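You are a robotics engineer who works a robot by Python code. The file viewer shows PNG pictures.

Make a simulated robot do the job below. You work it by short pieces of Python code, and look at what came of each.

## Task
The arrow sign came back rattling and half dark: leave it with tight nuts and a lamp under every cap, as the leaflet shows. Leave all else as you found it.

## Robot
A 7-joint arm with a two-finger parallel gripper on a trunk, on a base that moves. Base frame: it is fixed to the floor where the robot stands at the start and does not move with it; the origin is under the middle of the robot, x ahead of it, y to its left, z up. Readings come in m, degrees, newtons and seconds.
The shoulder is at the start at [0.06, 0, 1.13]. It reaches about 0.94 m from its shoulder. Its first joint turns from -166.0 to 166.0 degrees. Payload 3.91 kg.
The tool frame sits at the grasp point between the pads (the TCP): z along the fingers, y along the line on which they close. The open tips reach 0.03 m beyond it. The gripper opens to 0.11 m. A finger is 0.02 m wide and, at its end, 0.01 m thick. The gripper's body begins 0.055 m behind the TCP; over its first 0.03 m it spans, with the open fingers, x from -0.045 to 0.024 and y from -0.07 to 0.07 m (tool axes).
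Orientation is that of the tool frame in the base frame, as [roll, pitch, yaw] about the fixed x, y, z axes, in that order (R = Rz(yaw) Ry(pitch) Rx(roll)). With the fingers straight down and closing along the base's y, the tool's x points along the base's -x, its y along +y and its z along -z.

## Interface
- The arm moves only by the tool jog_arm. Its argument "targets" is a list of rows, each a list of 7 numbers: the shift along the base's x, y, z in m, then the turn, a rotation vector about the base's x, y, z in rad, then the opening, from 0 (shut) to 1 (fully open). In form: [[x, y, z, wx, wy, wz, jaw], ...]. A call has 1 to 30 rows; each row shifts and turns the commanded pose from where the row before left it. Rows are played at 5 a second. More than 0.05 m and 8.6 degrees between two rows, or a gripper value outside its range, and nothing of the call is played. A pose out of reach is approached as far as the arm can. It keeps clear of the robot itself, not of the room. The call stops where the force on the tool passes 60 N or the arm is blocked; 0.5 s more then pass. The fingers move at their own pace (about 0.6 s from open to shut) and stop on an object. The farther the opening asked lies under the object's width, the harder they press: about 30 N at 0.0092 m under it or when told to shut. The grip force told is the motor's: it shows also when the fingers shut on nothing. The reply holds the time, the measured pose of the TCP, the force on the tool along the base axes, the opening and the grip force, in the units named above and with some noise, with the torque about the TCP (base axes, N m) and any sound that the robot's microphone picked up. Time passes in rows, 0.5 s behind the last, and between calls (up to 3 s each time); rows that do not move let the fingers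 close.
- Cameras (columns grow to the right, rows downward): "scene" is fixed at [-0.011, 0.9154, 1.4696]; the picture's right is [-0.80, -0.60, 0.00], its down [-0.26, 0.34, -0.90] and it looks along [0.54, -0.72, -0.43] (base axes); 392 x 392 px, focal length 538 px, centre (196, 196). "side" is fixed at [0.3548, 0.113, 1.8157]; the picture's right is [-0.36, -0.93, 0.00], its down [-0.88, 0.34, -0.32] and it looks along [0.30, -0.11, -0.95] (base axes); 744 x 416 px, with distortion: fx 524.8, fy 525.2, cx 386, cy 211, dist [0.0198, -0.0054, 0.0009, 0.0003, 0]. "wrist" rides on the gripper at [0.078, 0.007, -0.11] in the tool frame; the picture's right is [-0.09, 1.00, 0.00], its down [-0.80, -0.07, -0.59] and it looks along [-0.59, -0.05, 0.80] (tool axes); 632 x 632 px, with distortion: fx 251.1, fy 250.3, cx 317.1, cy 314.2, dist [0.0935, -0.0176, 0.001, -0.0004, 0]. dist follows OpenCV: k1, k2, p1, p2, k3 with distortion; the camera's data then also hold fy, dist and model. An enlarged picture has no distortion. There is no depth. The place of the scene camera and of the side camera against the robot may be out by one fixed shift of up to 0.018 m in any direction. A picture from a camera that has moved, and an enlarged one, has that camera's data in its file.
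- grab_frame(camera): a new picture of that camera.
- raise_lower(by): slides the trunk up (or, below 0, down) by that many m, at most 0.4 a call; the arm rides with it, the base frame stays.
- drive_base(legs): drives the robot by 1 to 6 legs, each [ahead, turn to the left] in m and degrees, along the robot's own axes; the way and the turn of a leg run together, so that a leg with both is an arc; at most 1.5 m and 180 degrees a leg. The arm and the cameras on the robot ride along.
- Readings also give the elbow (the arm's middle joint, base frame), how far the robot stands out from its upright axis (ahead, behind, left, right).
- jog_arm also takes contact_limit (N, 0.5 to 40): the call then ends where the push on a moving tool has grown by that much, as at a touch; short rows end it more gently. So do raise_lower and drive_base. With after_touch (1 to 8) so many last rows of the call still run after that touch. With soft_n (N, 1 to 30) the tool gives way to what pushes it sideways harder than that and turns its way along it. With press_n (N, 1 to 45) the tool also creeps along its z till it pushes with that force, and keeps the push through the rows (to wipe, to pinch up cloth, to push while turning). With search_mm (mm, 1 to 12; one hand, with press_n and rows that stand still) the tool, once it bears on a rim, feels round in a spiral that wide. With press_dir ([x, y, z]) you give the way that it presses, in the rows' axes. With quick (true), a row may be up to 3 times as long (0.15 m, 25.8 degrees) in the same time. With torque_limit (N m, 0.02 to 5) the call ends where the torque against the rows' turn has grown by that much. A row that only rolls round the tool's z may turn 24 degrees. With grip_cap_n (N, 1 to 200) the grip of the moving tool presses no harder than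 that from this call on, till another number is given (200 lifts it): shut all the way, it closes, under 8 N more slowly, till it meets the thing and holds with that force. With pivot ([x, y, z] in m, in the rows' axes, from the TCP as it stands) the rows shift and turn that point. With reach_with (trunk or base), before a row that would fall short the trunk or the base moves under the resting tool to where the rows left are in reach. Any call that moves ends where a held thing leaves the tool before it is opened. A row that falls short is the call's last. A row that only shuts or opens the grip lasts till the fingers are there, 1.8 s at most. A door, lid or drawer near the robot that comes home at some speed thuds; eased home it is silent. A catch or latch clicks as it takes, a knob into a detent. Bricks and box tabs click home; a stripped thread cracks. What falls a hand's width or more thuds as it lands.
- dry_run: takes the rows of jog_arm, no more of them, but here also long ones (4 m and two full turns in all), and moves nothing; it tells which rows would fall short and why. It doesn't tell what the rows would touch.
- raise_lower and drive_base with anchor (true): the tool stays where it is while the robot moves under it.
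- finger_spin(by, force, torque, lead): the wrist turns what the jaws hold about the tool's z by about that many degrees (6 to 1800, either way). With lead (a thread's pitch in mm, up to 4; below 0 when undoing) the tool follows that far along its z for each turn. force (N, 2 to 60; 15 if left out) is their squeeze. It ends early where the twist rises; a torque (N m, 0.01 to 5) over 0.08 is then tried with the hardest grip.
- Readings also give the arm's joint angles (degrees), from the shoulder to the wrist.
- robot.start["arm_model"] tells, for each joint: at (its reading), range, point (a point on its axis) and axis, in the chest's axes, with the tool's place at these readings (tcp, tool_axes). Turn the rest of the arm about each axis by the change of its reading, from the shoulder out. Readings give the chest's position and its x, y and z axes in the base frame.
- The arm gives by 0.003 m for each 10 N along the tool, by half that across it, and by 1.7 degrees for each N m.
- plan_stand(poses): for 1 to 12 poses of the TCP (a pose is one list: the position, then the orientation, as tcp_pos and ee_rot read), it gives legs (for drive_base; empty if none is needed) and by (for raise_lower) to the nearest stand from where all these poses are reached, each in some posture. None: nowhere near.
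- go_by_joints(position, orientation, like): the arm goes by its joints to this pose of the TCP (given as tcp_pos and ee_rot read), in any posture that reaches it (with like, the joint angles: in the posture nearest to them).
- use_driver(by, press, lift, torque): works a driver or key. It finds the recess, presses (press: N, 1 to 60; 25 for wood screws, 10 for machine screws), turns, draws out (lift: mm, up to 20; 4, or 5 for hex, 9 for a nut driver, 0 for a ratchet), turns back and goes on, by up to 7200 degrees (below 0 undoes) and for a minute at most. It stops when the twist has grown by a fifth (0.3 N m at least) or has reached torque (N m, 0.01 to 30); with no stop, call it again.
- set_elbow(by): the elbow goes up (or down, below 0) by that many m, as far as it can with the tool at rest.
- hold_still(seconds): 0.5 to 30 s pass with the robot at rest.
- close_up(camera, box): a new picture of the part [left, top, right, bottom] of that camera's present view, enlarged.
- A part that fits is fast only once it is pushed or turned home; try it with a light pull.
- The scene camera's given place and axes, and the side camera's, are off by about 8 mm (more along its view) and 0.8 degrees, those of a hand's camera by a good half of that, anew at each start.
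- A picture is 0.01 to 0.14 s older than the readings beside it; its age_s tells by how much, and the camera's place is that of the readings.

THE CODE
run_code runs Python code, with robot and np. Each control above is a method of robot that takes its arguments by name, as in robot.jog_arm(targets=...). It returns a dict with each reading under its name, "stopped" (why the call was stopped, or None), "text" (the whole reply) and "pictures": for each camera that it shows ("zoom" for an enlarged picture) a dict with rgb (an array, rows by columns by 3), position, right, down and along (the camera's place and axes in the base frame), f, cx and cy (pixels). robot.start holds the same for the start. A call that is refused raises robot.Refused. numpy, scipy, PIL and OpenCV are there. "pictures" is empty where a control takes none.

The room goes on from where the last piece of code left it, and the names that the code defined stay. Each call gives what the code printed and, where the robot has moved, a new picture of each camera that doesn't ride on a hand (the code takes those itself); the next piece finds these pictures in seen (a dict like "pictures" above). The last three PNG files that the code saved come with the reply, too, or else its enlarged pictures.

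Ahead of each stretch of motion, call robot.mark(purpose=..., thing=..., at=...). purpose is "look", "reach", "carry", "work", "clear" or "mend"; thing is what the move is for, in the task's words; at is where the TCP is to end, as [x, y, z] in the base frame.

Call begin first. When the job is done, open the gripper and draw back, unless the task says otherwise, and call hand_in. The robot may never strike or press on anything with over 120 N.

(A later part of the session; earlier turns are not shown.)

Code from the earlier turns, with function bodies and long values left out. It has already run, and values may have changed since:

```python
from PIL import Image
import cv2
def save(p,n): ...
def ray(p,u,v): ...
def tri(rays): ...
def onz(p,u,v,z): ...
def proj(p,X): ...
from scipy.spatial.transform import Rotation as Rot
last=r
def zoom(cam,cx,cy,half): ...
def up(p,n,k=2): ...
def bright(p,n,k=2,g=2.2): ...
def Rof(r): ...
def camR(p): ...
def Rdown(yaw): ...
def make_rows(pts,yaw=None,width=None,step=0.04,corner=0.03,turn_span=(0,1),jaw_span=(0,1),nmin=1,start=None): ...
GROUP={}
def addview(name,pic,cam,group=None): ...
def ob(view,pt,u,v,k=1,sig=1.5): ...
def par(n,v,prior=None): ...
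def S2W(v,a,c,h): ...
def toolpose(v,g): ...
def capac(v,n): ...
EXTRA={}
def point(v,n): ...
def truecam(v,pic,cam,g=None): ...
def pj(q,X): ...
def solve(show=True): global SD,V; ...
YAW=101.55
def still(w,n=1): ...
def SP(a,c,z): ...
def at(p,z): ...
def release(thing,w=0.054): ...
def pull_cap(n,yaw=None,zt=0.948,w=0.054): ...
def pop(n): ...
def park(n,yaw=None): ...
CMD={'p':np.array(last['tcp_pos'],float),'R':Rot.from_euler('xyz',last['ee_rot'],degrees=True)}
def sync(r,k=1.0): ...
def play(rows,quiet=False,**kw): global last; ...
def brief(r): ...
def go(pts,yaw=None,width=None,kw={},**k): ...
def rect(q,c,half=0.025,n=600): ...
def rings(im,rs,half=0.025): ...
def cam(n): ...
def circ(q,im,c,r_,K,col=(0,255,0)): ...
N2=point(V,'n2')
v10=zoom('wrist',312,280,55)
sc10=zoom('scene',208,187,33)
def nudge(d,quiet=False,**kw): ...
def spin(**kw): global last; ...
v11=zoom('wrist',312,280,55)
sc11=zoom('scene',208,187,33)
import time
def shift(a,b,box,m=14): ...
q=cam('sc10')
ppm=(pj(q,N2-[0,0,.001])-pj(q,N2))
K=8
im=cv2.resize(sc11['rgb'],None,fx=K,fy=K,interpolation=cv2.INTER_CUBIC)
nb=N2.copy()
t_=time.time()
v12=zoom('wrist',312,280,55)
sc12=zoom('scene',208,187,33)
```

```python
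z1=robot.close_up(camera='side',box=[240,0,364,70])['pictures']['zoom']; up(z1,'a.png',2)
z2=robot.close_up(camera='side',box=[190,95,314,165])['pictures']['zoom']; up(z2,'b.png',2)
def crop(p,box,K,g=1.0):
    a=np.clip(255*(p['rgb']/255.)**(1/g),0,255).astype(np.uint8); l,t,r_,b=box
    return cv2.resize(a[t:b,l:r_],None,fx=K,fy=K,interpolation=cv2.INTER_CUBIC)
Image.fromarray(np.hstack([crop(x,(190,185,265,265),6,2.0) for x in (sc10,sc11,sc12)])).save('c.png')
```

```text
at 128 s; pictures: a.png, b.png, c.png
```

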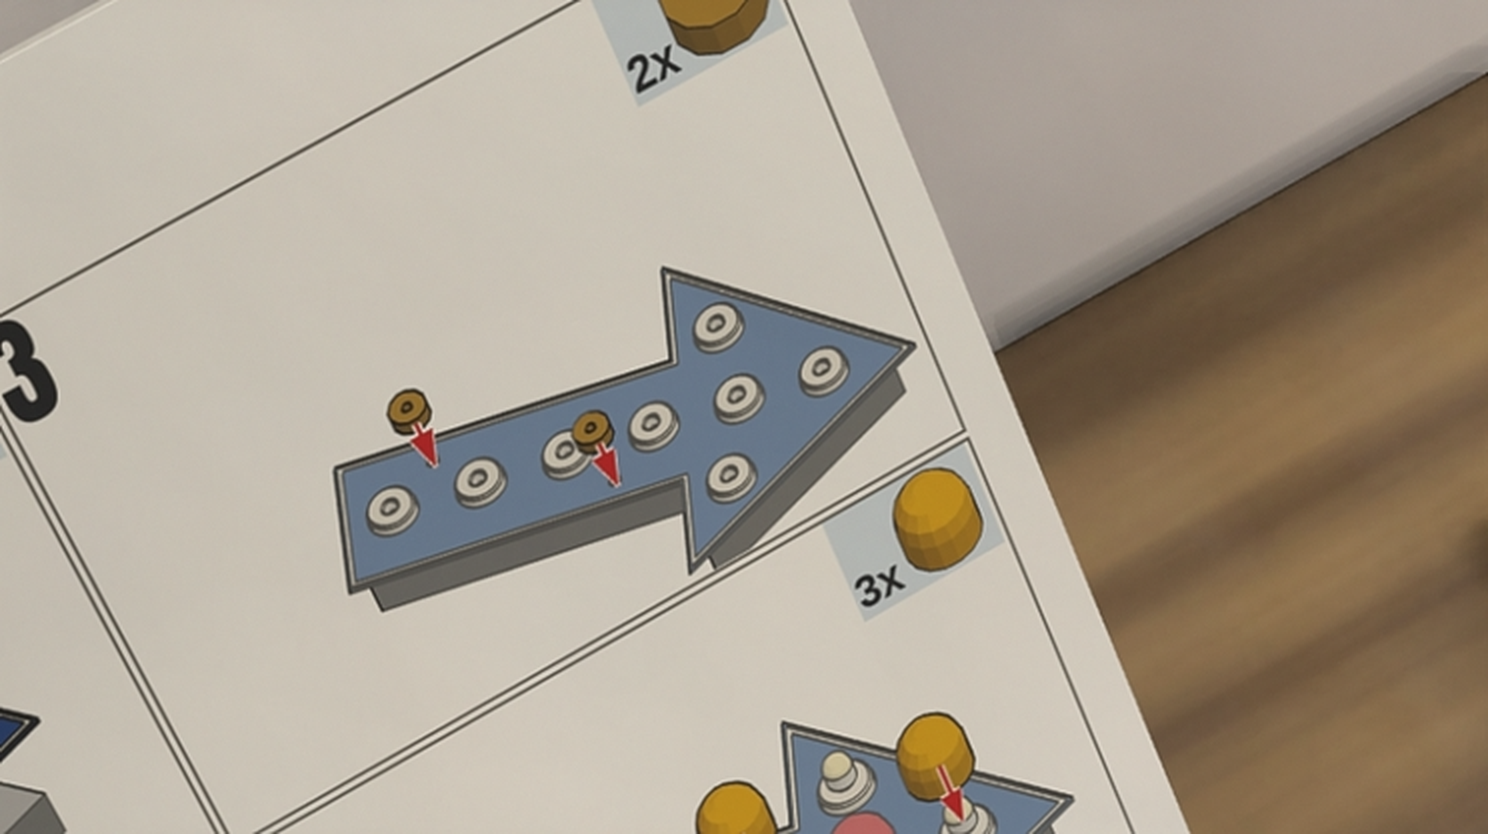

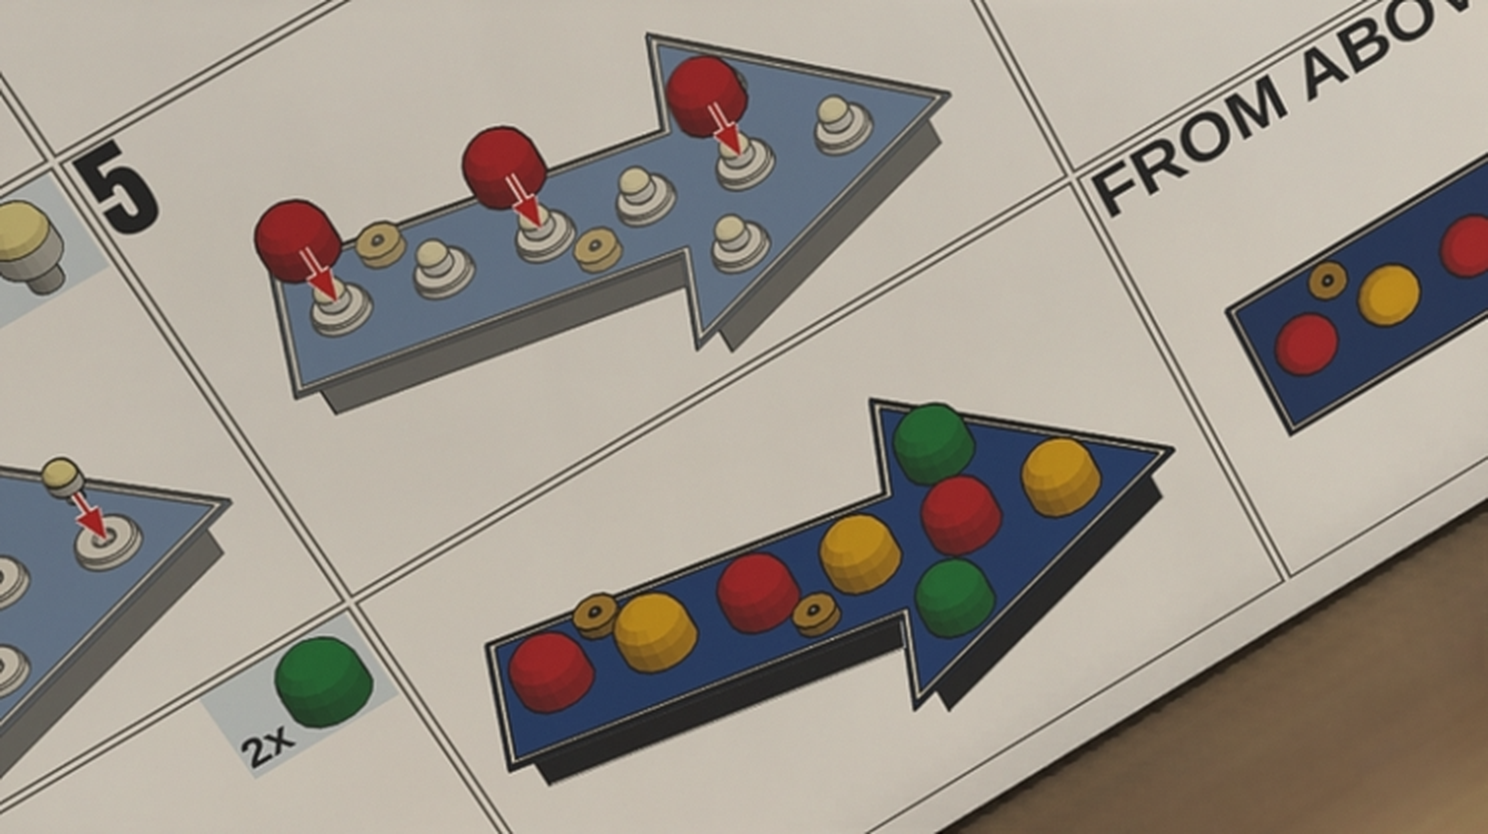

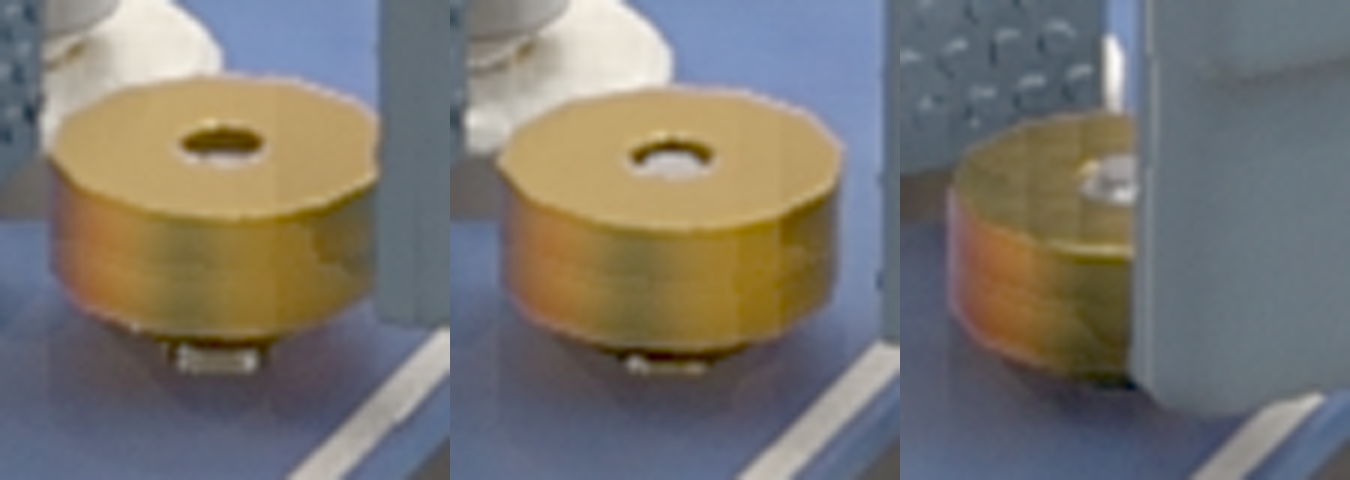

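```python
CMD['R']=Rdown(last['ee_rot'][2])
robot.mark(purpose='work',thing='near nut: nip it tight',at=list(map(float,CMD['p'])))
play(still(0.0,1),grip_cap_n=40)
r=play([[0,0,0,0,0,-np.radians(1.0),0]]*10,torque_limit=0.4)
sc13=zoom('scene',208,187,33); v13=zoom('wrist',312,280,55)
print(shift(sc11,sc13,(300,690,520,820)),shift(sc11,sc13,(0,900,170,1120),m=0) if False else '',shift(sc11,sc13,(220,210,420,480)))
bright(v13,'a.png',1.5,1.4)
```

```text
off (mm) [ 0.5 -0.3 -0.1] tcp_pos [ 0.7344 -0.1571  0.9   ] | ee_rot [-179.7   -0.4   62.8] | force [-1.5 -0.2 -0.1] | moment [ 0.01 -0.02  0.  ] | grip_width 0.0234 | grip_force 30.0 | j7 70.8 | None ['mean force: [-0.29, 0.18, -0.07]']
  off (mm) [ 0.6 -0.2 -0.1] tcp_pos [ 0.7345 -0.157   0.9   ] | ee_rot [-179.8   -0.3   53.5] | force [-1.  -0.4 -0.3] | moment [ 0.02 -0.01  0.22] | grip_width 0.0234 | grip_force 29.7 | j7 78.1 | None []
(np.float64(0.16666666666666666), np.float64(0.0))  (np.float64(0.3333333333333333), np.float64(0.16666666666666666))
at 133 s; pictures: scene, side, a.png
```

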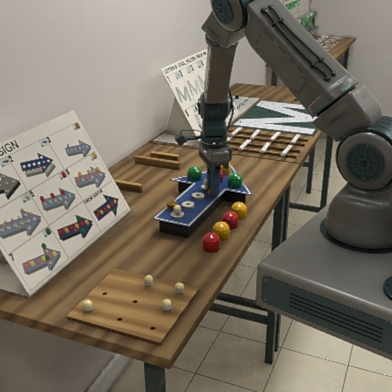

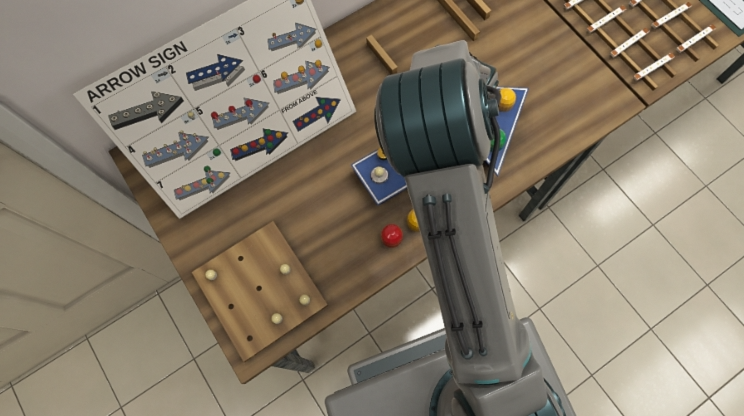

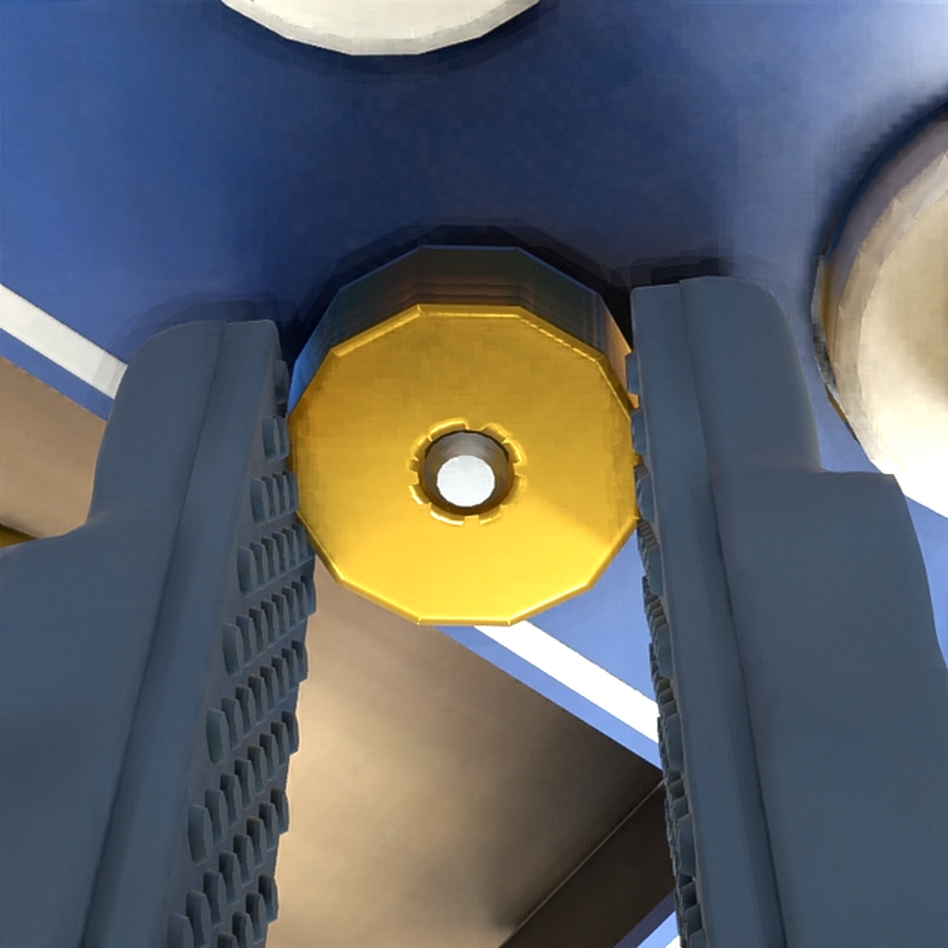

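```python
r=play([[0,0,0,0,0,-np.radians(2.0),0]]*12,torque_limit=0.16)
sc14=zoom('scene',208,187,33); v14=zoom('wrist',312,280,55)
print(shift(sc11,sc14,(300,690,520,820)),shift(sc11,sc14,(220,210,420,480)))
bright(v14,'a.png',1.5,1.4)
```

```text
off (mm) [ 0.8 -0.4 -0.2] tcp_pos [ 0.7347 -0.1572  0.8999] | ee_rot [-179.4    0.    29.6] | force [-1.3  2.4  0.9] | moment [-0.01 -0.05  0.32] | grip_width 0.0229 | grip_force 29.9 | j7 97.4 | None []
(np.float64(0.0), np.float64(0.0)) (np.float64(0.16666666666666666), np.float64(0.0))
at 137 s; pictures: scene, side, a.png
```

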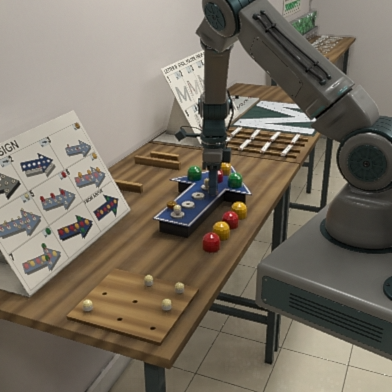

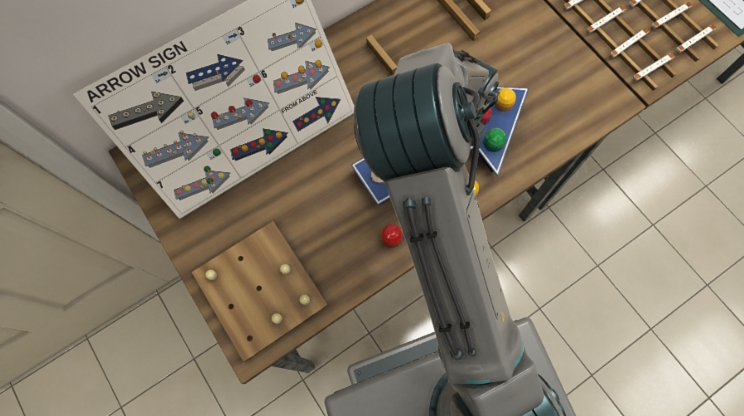

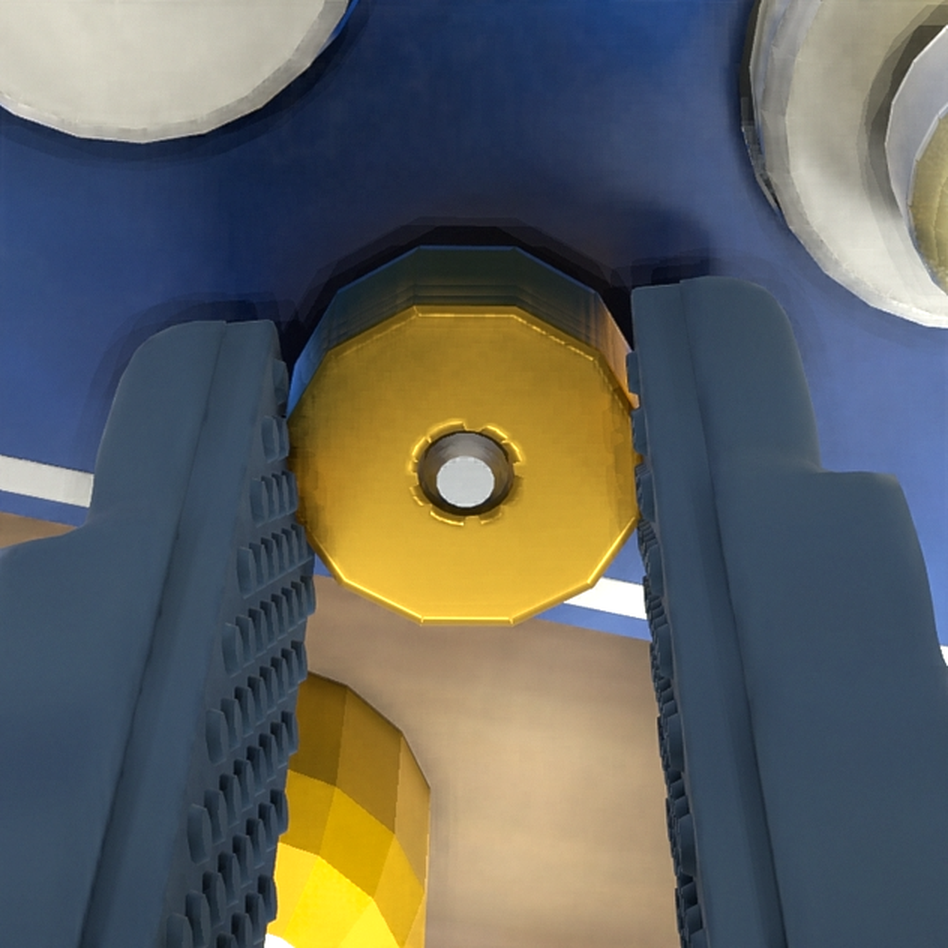

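```python
r=play([[0,0,0,0,0,-np.radians(2.0),0]]*12,torque_limit=0.14)
sc15=zoom('scene',208,187,33); v15=zoom('wrist',312,280,55)
print(shift(sc11,sc15,(300,690,520,820)),shift(sc11,sc15,(220,210,420,480)))
bright(v15,'a.png',1.5,1.4)
```

```text
tcp_pos [ 0.7345 -0.1572  0.8999] | ee_rot [-179.8   -0.4    6. ] | force [-0.2  0.2  0.4] | moment [-0.03  0.    0.05] | grip_width 0.023 | grip_force 29.8 | j7 116.5 | stopped in row 12: the torque grew by the amount asked; the commanded pose is now the meas []
(np.float64(-0.16666666666666666), np.float64(0.16666666666666666)) (np.float64(0.0), np.float64(0.3333333333333333))
at 142 s; pictures: scene, side, a.png
```

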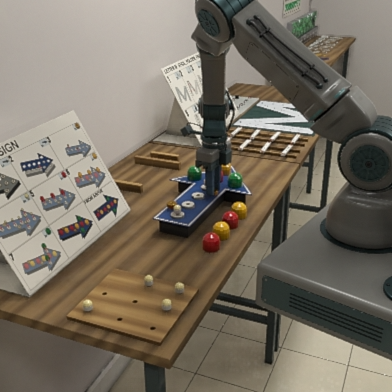

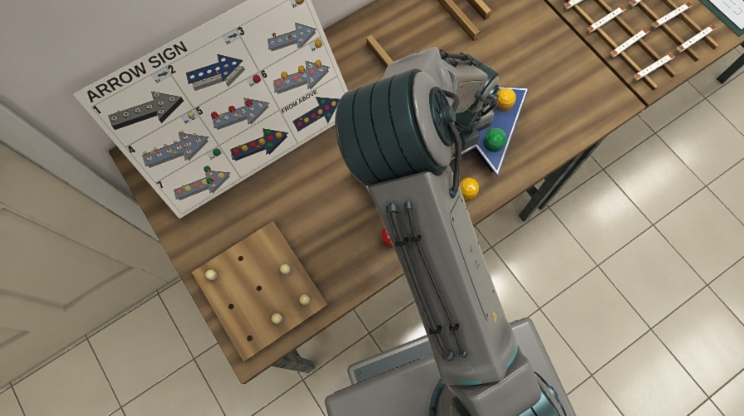

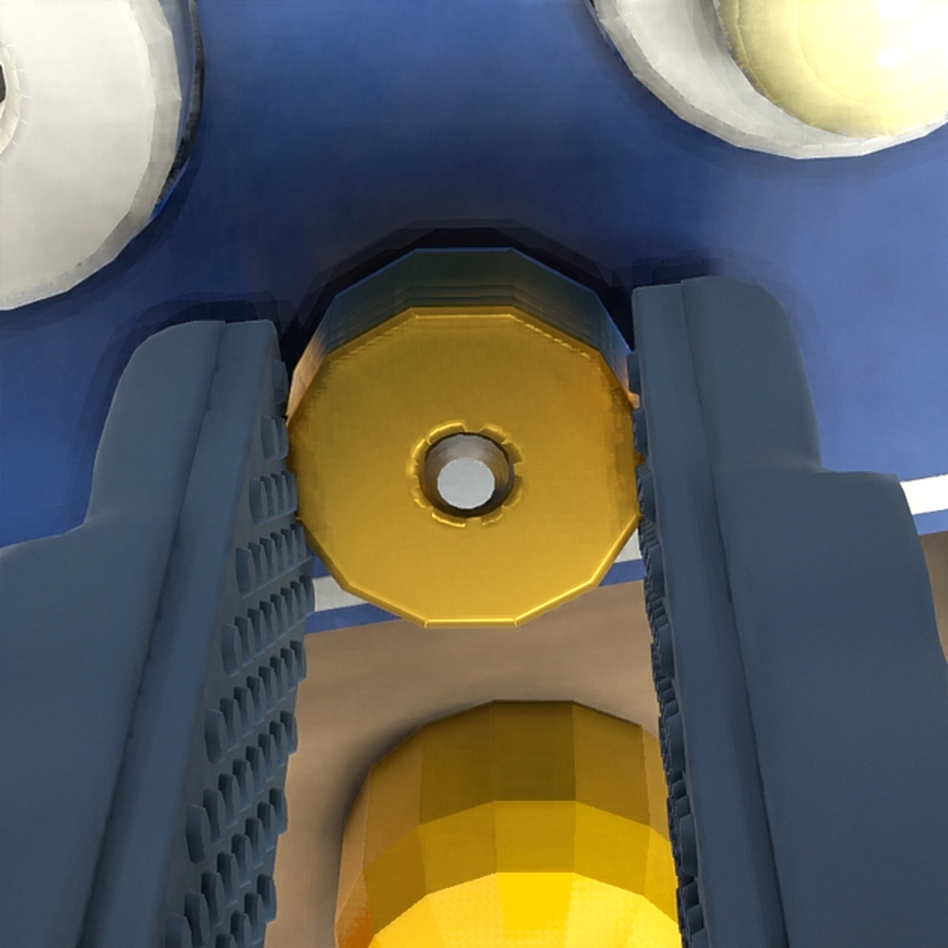

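```python
CMD['p']=np.array([0.7339,-0.1568,0.9000]); CMD['R']=Rot.from_euler('xyz',last['ee_rot'],degrees=True)
release('near nut',0.033)
N1=point(V,'n1'); ZN1=0.9045
robot.mark(purpose='reach',thing='far nut',at=at(N1,ZN1))
cur=CMD['p'].copy()
go([at(cur,0.934),at(N1,0.934),at(N1,ZN1)],YAW,0.034,corner=0.018,step=0.025,turn_span=(0.12,0.85))
v16=zoom('wrist',312,280,55); sc16=zoom('scene',180,200,33)
bright(v16,'a.png',1.5,1.4); up(sc16,'b.png',3)
```

```text
off (mm) [ 0.2 -0.1  1.6] tcp_pos [ 0.771  -0.0265  0.9061] | ee_rot [180.   -0.2 101.7] | force [-0.4  0.2  0. ] | moment [ 0.01 -0.02 -0.02] | grip_width 0.0333 | grip_force 0.0 | j7 56.7 | None []
at 147 s; pictures: scene, side, a.png, b.png
```

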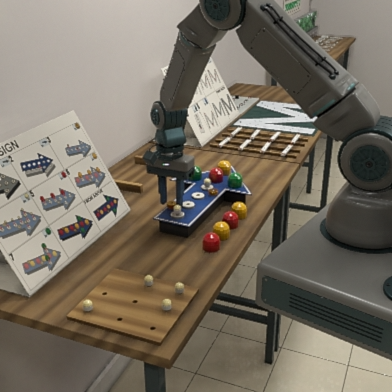

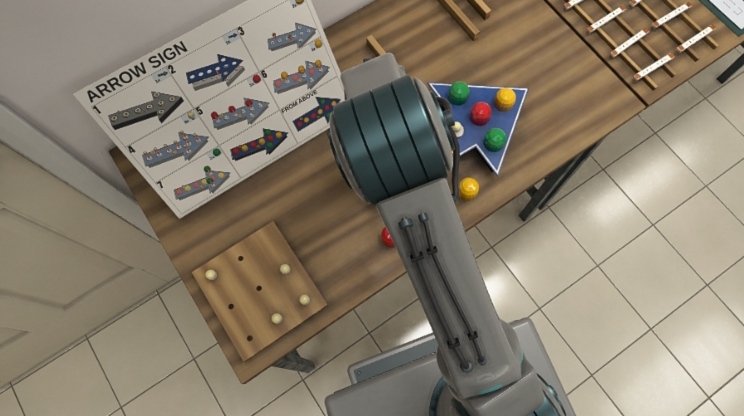

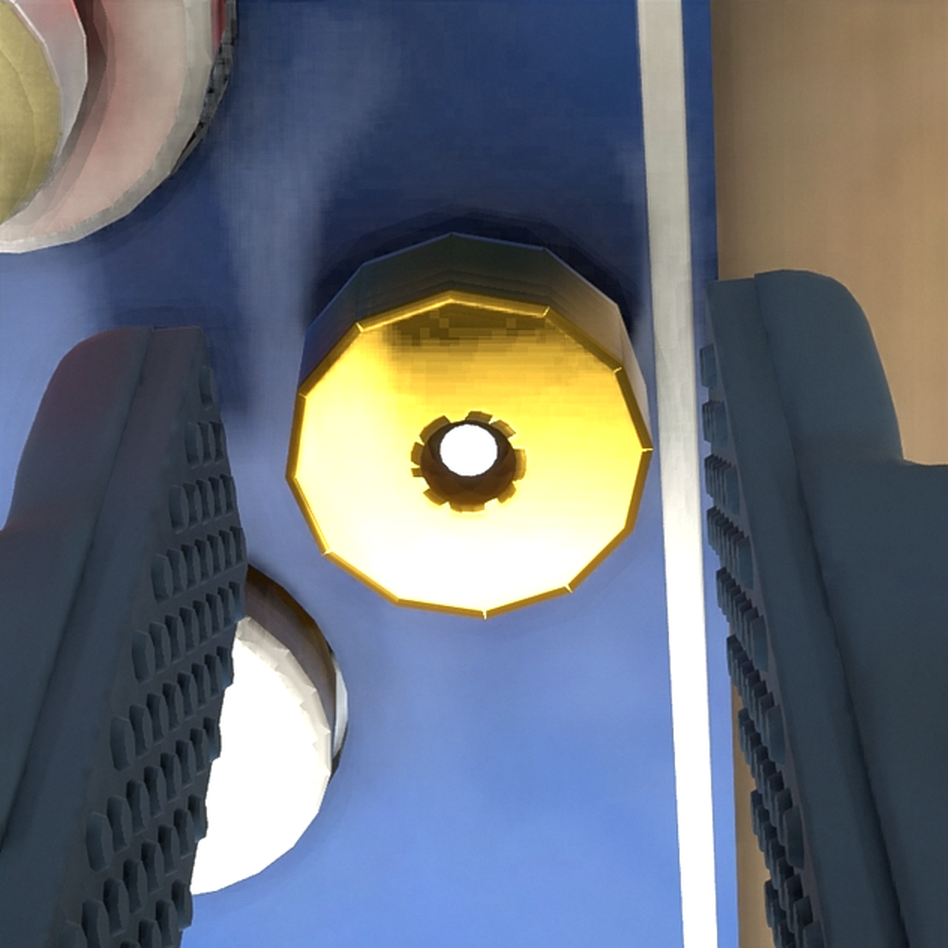

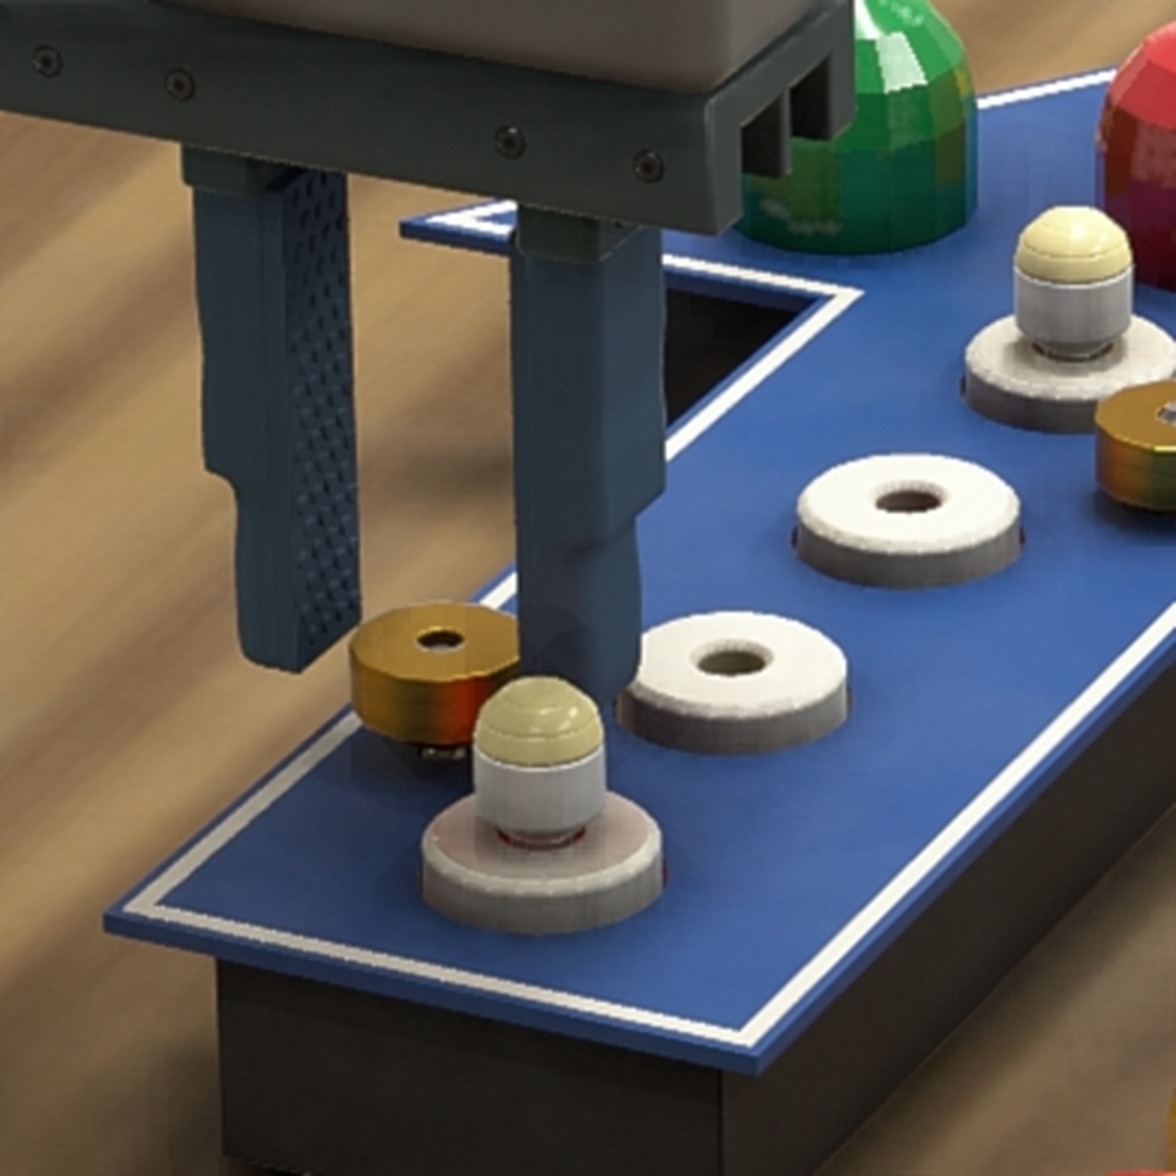

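```python
robot.mark(purpose='work',thing='far nut: screw it tight',at=at(N1,ZN1-0.0035))
r=spin(by=1800,force=15,lead=1.0,torque=0.45)
v17=zoom('wrist',312,280,55); sc17=zoom('scene',180,200,33)
bright(v17,'a.png',1.5,1.4); up(sc17,'b.png',3)
print(shift(sc16,sc17,(650,880,850,1080)),shift(sc16,sc17,(800,450,1020,590)))
```

```text
tcp_pos [ 0.7704 -0.0272  0.9021] | ee_rot [-179.4    0.2  -29.4] | force [ 0.5 -0.6 -0.1] | moment [ 0.    0.04 -0.01] | grip_width 0.0397 | grip_force 0.1 | j7 164.7 | None ['mean force: [0.16, -0.03, 0.17]', 'fingers rolled: 1210.0', 'strokes: 8']
(np.float64(0.0), np.float64(0.0)) (np.float64(0.0), np.float64(0.0))
at 214 s; pictures: scene, side, a.png, b.png
```

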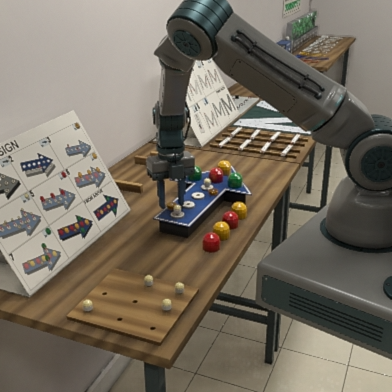

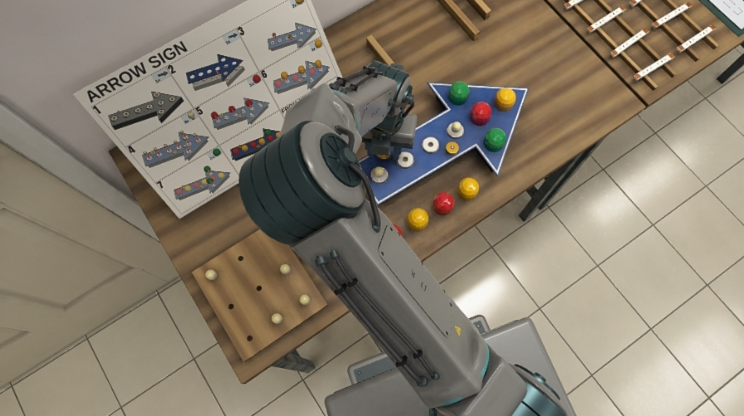

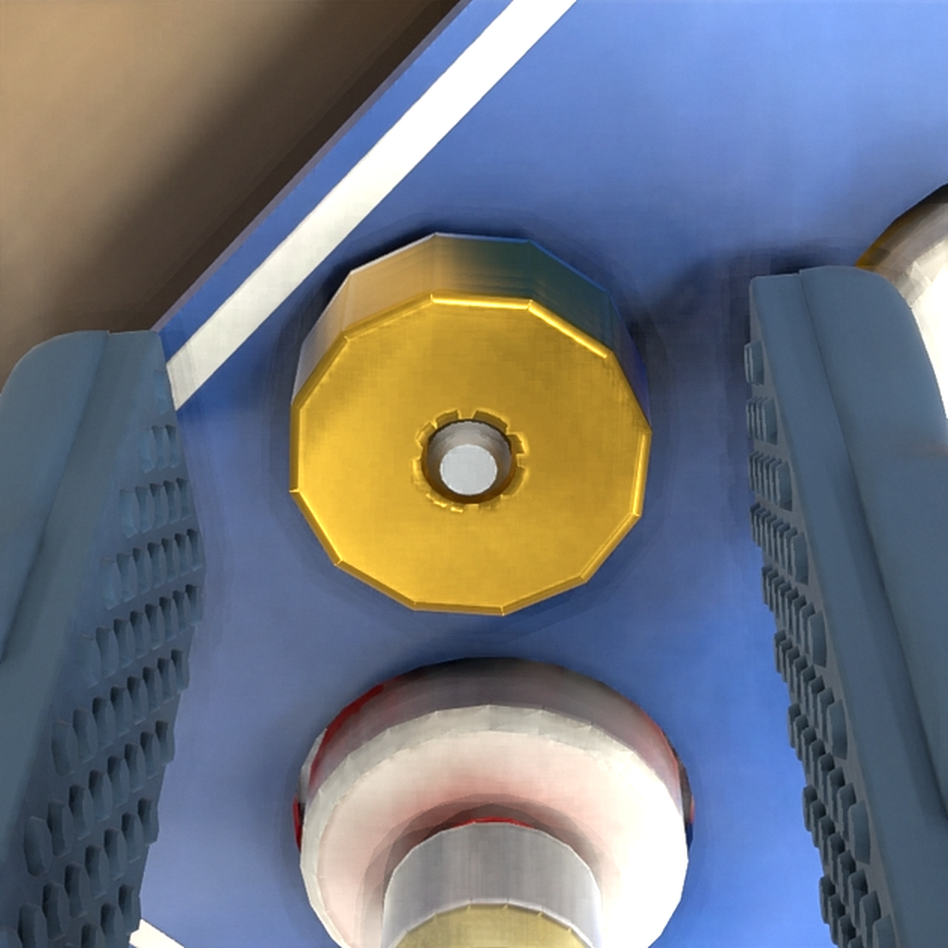

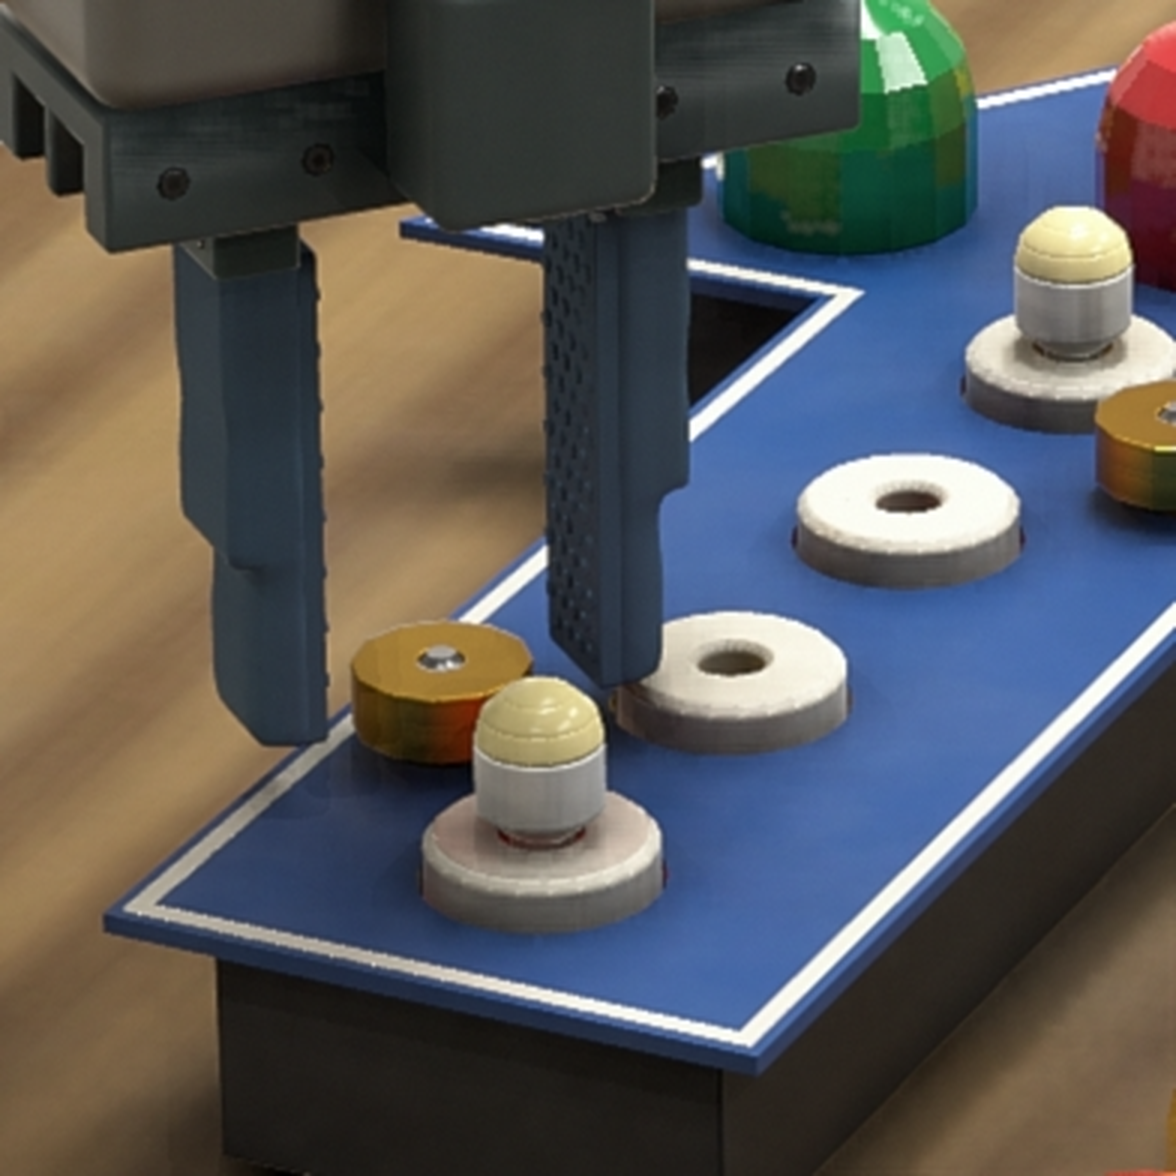

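```python
print(r['text'])
CMD['p']=np.array([N1[0],N1[1],ZN1-0.00336]); CMD['R']=Rdown(last['ee_rot'][2])
robot.mark(purpose='work',thing='far nut: nip it tight',at=list(map(float,CMD['p'])))
ang=86.6-last['ee_rot'][2]; fr=np.array([.06,.13,.17,.18,.17,.15,.10,.04])
play([[0,0,0,0,0,np.radians(ang*f),0.033/0.11] for f in fr])
play(still(0.0,1),grip_cap_n=30)
r=play([[0,0,0,0,0,-np.radians(2.0),0]]*15,torque_limit=0.43)
v18=zoom('wrist',312,280,55); sc18=zoom('scene',180,200,33)
bright(v18,'a.png',1.5,1.4)
print(shift(sc16,sc18,(650,880,850,1080)),shift(sc16,sc18,(800,450,1020,590)))
```

```text
clock: 213.8
tcp_pos: [0.7704, -0.0272, 0.9021]
ee_rot: [-179.4, 0.2, -29.4]
force: [0.5, -0.6, -0.1]
mean force: [0.16, -0.03, 0.17]
moment: [0.0, 0.04, -0.01]
grip_width: 0.0397
grip_force: 0.1
joint angles: [-29.0, 52.0, -43.7, 106.5, 52.6, 44.2, 164.7]
elbow: [0.5641, 0.1294, 1.3443]
trunk travel left (down, up): [-0.575, 0.035]
robot x, y, heading: [0.2154, -0.0027, -0.3]
stands out: [0.648, 0.25, 0.258, 0.258]
chest position: [0.214, -0.0007, 1.1304]
chest axes: [[1.0, -0.0029, -0.0001], [0.0029, 1.0, -0.0001], [0.0001, 0.0001, 1.0]]
fingers rolled: 1210.0
strokes: 8
  off (mm) [-0.6 -0.3  0.6] tcp_pos [ 0.7702 -0.0267  0.9017] | ee_rot [-179.2    0.1   86.7] | force [-0.5 -0.7 -0.7] | moment [-0.03  0.01 -0.01] | grip_width 0.033 | grip_force 0.0 | j7 71.0 | None []
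  off (mm) [-0.3 -0.8  0.5] tcp_pos [ 0.7705 -0.0272  0.9016] | ee_rot [-179.2    0.1   86.7] | force [-0.9 -0.4  1.7] | moment [-0.02 -0.04  0.03] | grip_width 0.0248 | grip_force 29.8 | j7 71.0 | None ['mean force: [-0.36, 0.17, -0.07]']
  off (mm) [-0.4 -0.9  0.8] tcp_pos [ 0.7704 -0.0273  0.9019] | ee_rot [-179.2    0.2   56.8] | force [-0.8  0.  -0.2] | moment [-0.01  0.1  -0.02] | grip_width 0.024 | grip_force 30.4 | j7 94.0 | None []
(np.float64(0.0), np.float64(0.0)) (np.float64(0.0), np.float64(0.0))
at 222 s; pictures: scene, side, a.png
```

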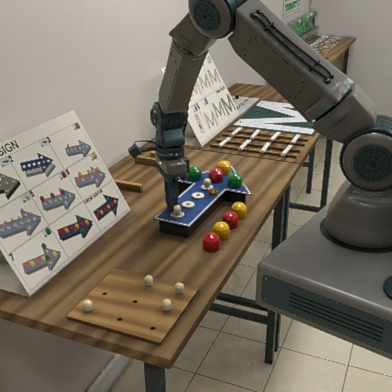

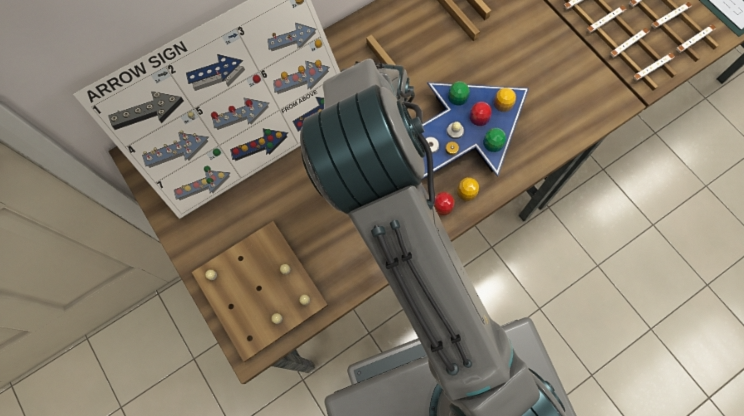

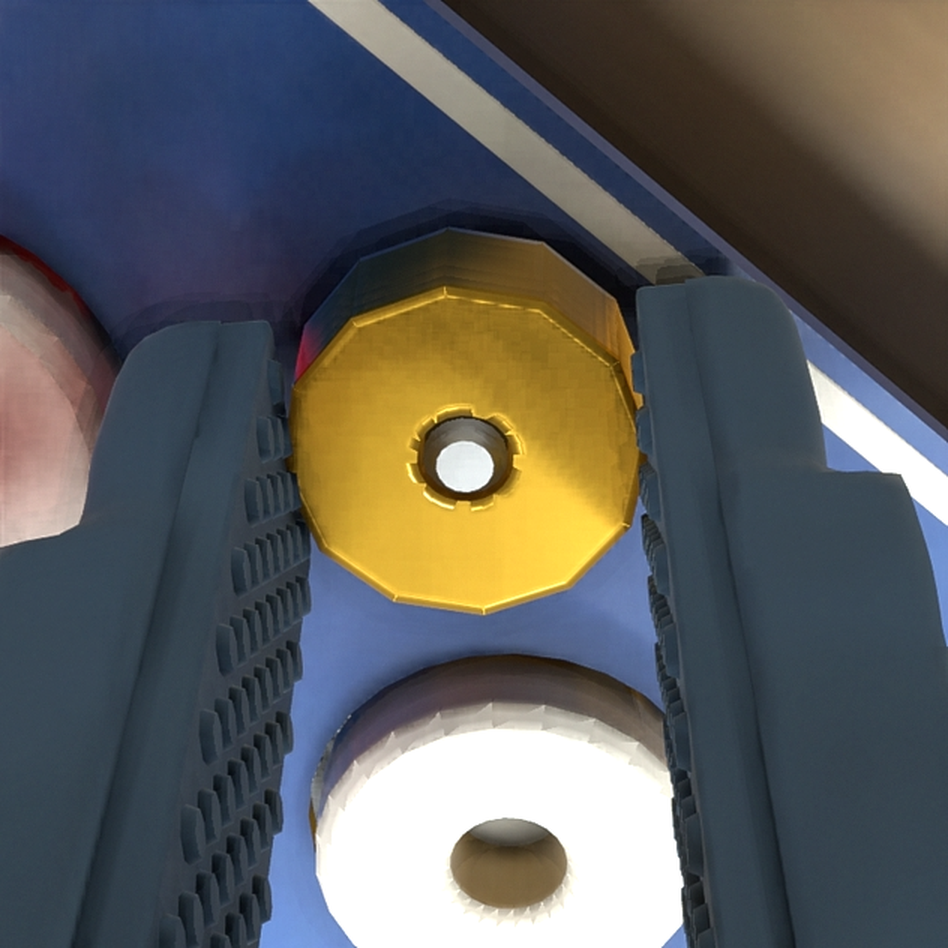

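```python
def tc(p): return truecam(V,p,'wrist')
def nutview(p,u,v,z,half=0.016,n=420):
    q=tc(p); c=onz(q,(u+.5)/1.5-.5,(v+.5)/1.5-.5,z); return rect(q,c,half,n),c
ims=[]
for p,u,v,z in [(v16,469,462,.880),(v17,470,460,.877),(v18,466,457,.877),(v10,454,482,.8797),(v12,466,470,.877),(v15,465,474,.8767)]:
    im,c=nutview(p,u,v,z); print(c); ims.append(np.clip(im*1.2,0,255).astype(np.uint8))
Image.fromarray(np.vstack([np.hstack(ims[:3]),np.hstack(ims[3:])])).save('a.png')
print(last['text'])
sc=zoom('scene',195,200,33); up(sc,'b.png',3)
```

```text
[ 0.7715 -0.0263  0.88  ]
[ 0.7719 -0.0273  0.877 ]
[ 0.7725 -0.0263  0.877 ]
[ 0.7348 -0.156   0.8797]
[ 0.734 -0.156  0.877]
[ 0.7349 -0.1566  0.8767]
clock: 221.7
tcp_pos: [0.7704, -0.0273, 0.9019]
ee_rot: [-179.2, 0.2, 56.8]
force: [-0.8, 0.0, -0.2]
moment: [-0.01, 0.1, -0.02]
grip_width: 0.024
grip_force: 30.4
joint angles: [-16.5, 45.8, -25.8, 105.8, 32.1, 36.7, 94.0]
elbow: [0.5626, 0.0694, 1.3729]
joints allow a turn about the tool's z of: [100.0, -340.0]
trunk travel left (down, up): [-0.575, 0.035]
robot x, y, heading: [0.2154, -0.0027, -0.3]
stands out: [0.632, 0.25, 0.258, 0.258]
chest position: [0.2141, -0.0007, 1.1304]
chest axes: [[1.0, -0.0029, -0.0002], [0.0029, 1.0, -0.0001], [0.0002, 0.0001, 1.0]]
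at 222 s; pictures: a.png, b.png
```

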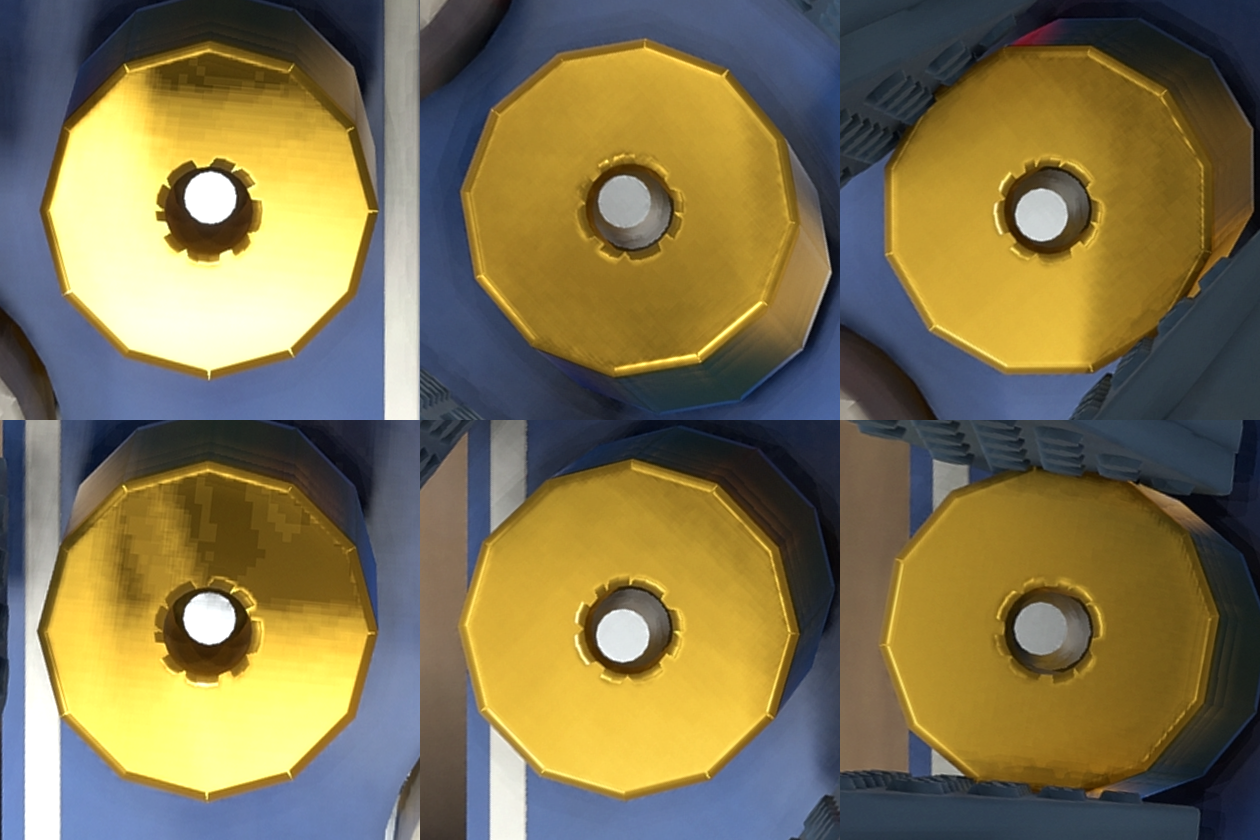

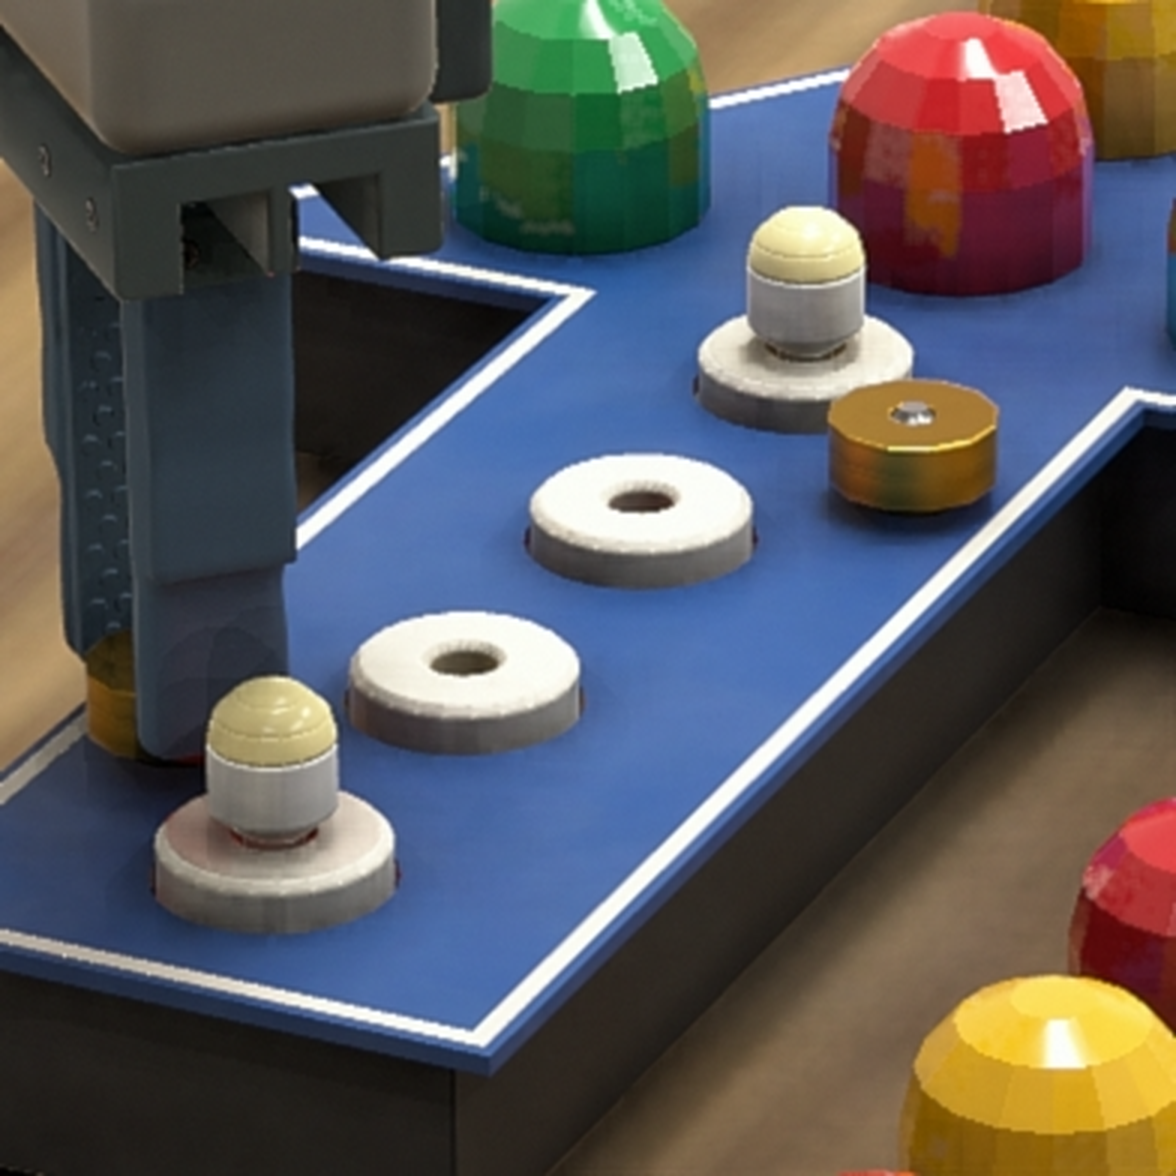

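```python
ims=[]
for p,u,v,z in [(v16,469,462,.880),(v17,470,460,.877),(v18,466,457,.877),(v10,454,482,.8797),(v12,466,470,.877),(v15,465,474,.8767)]:
    im,c=nutview(p,u,v,z,0.0055); ims.append(np.clip(im*1.2,0,255).astype(np.uint8))
Image.fromarray(np.vstack([np.hstack(ims[:3]),np.hstack(ims[3:])])).save('a.png')
```

```text
at 222 s; pictures: a.png
```

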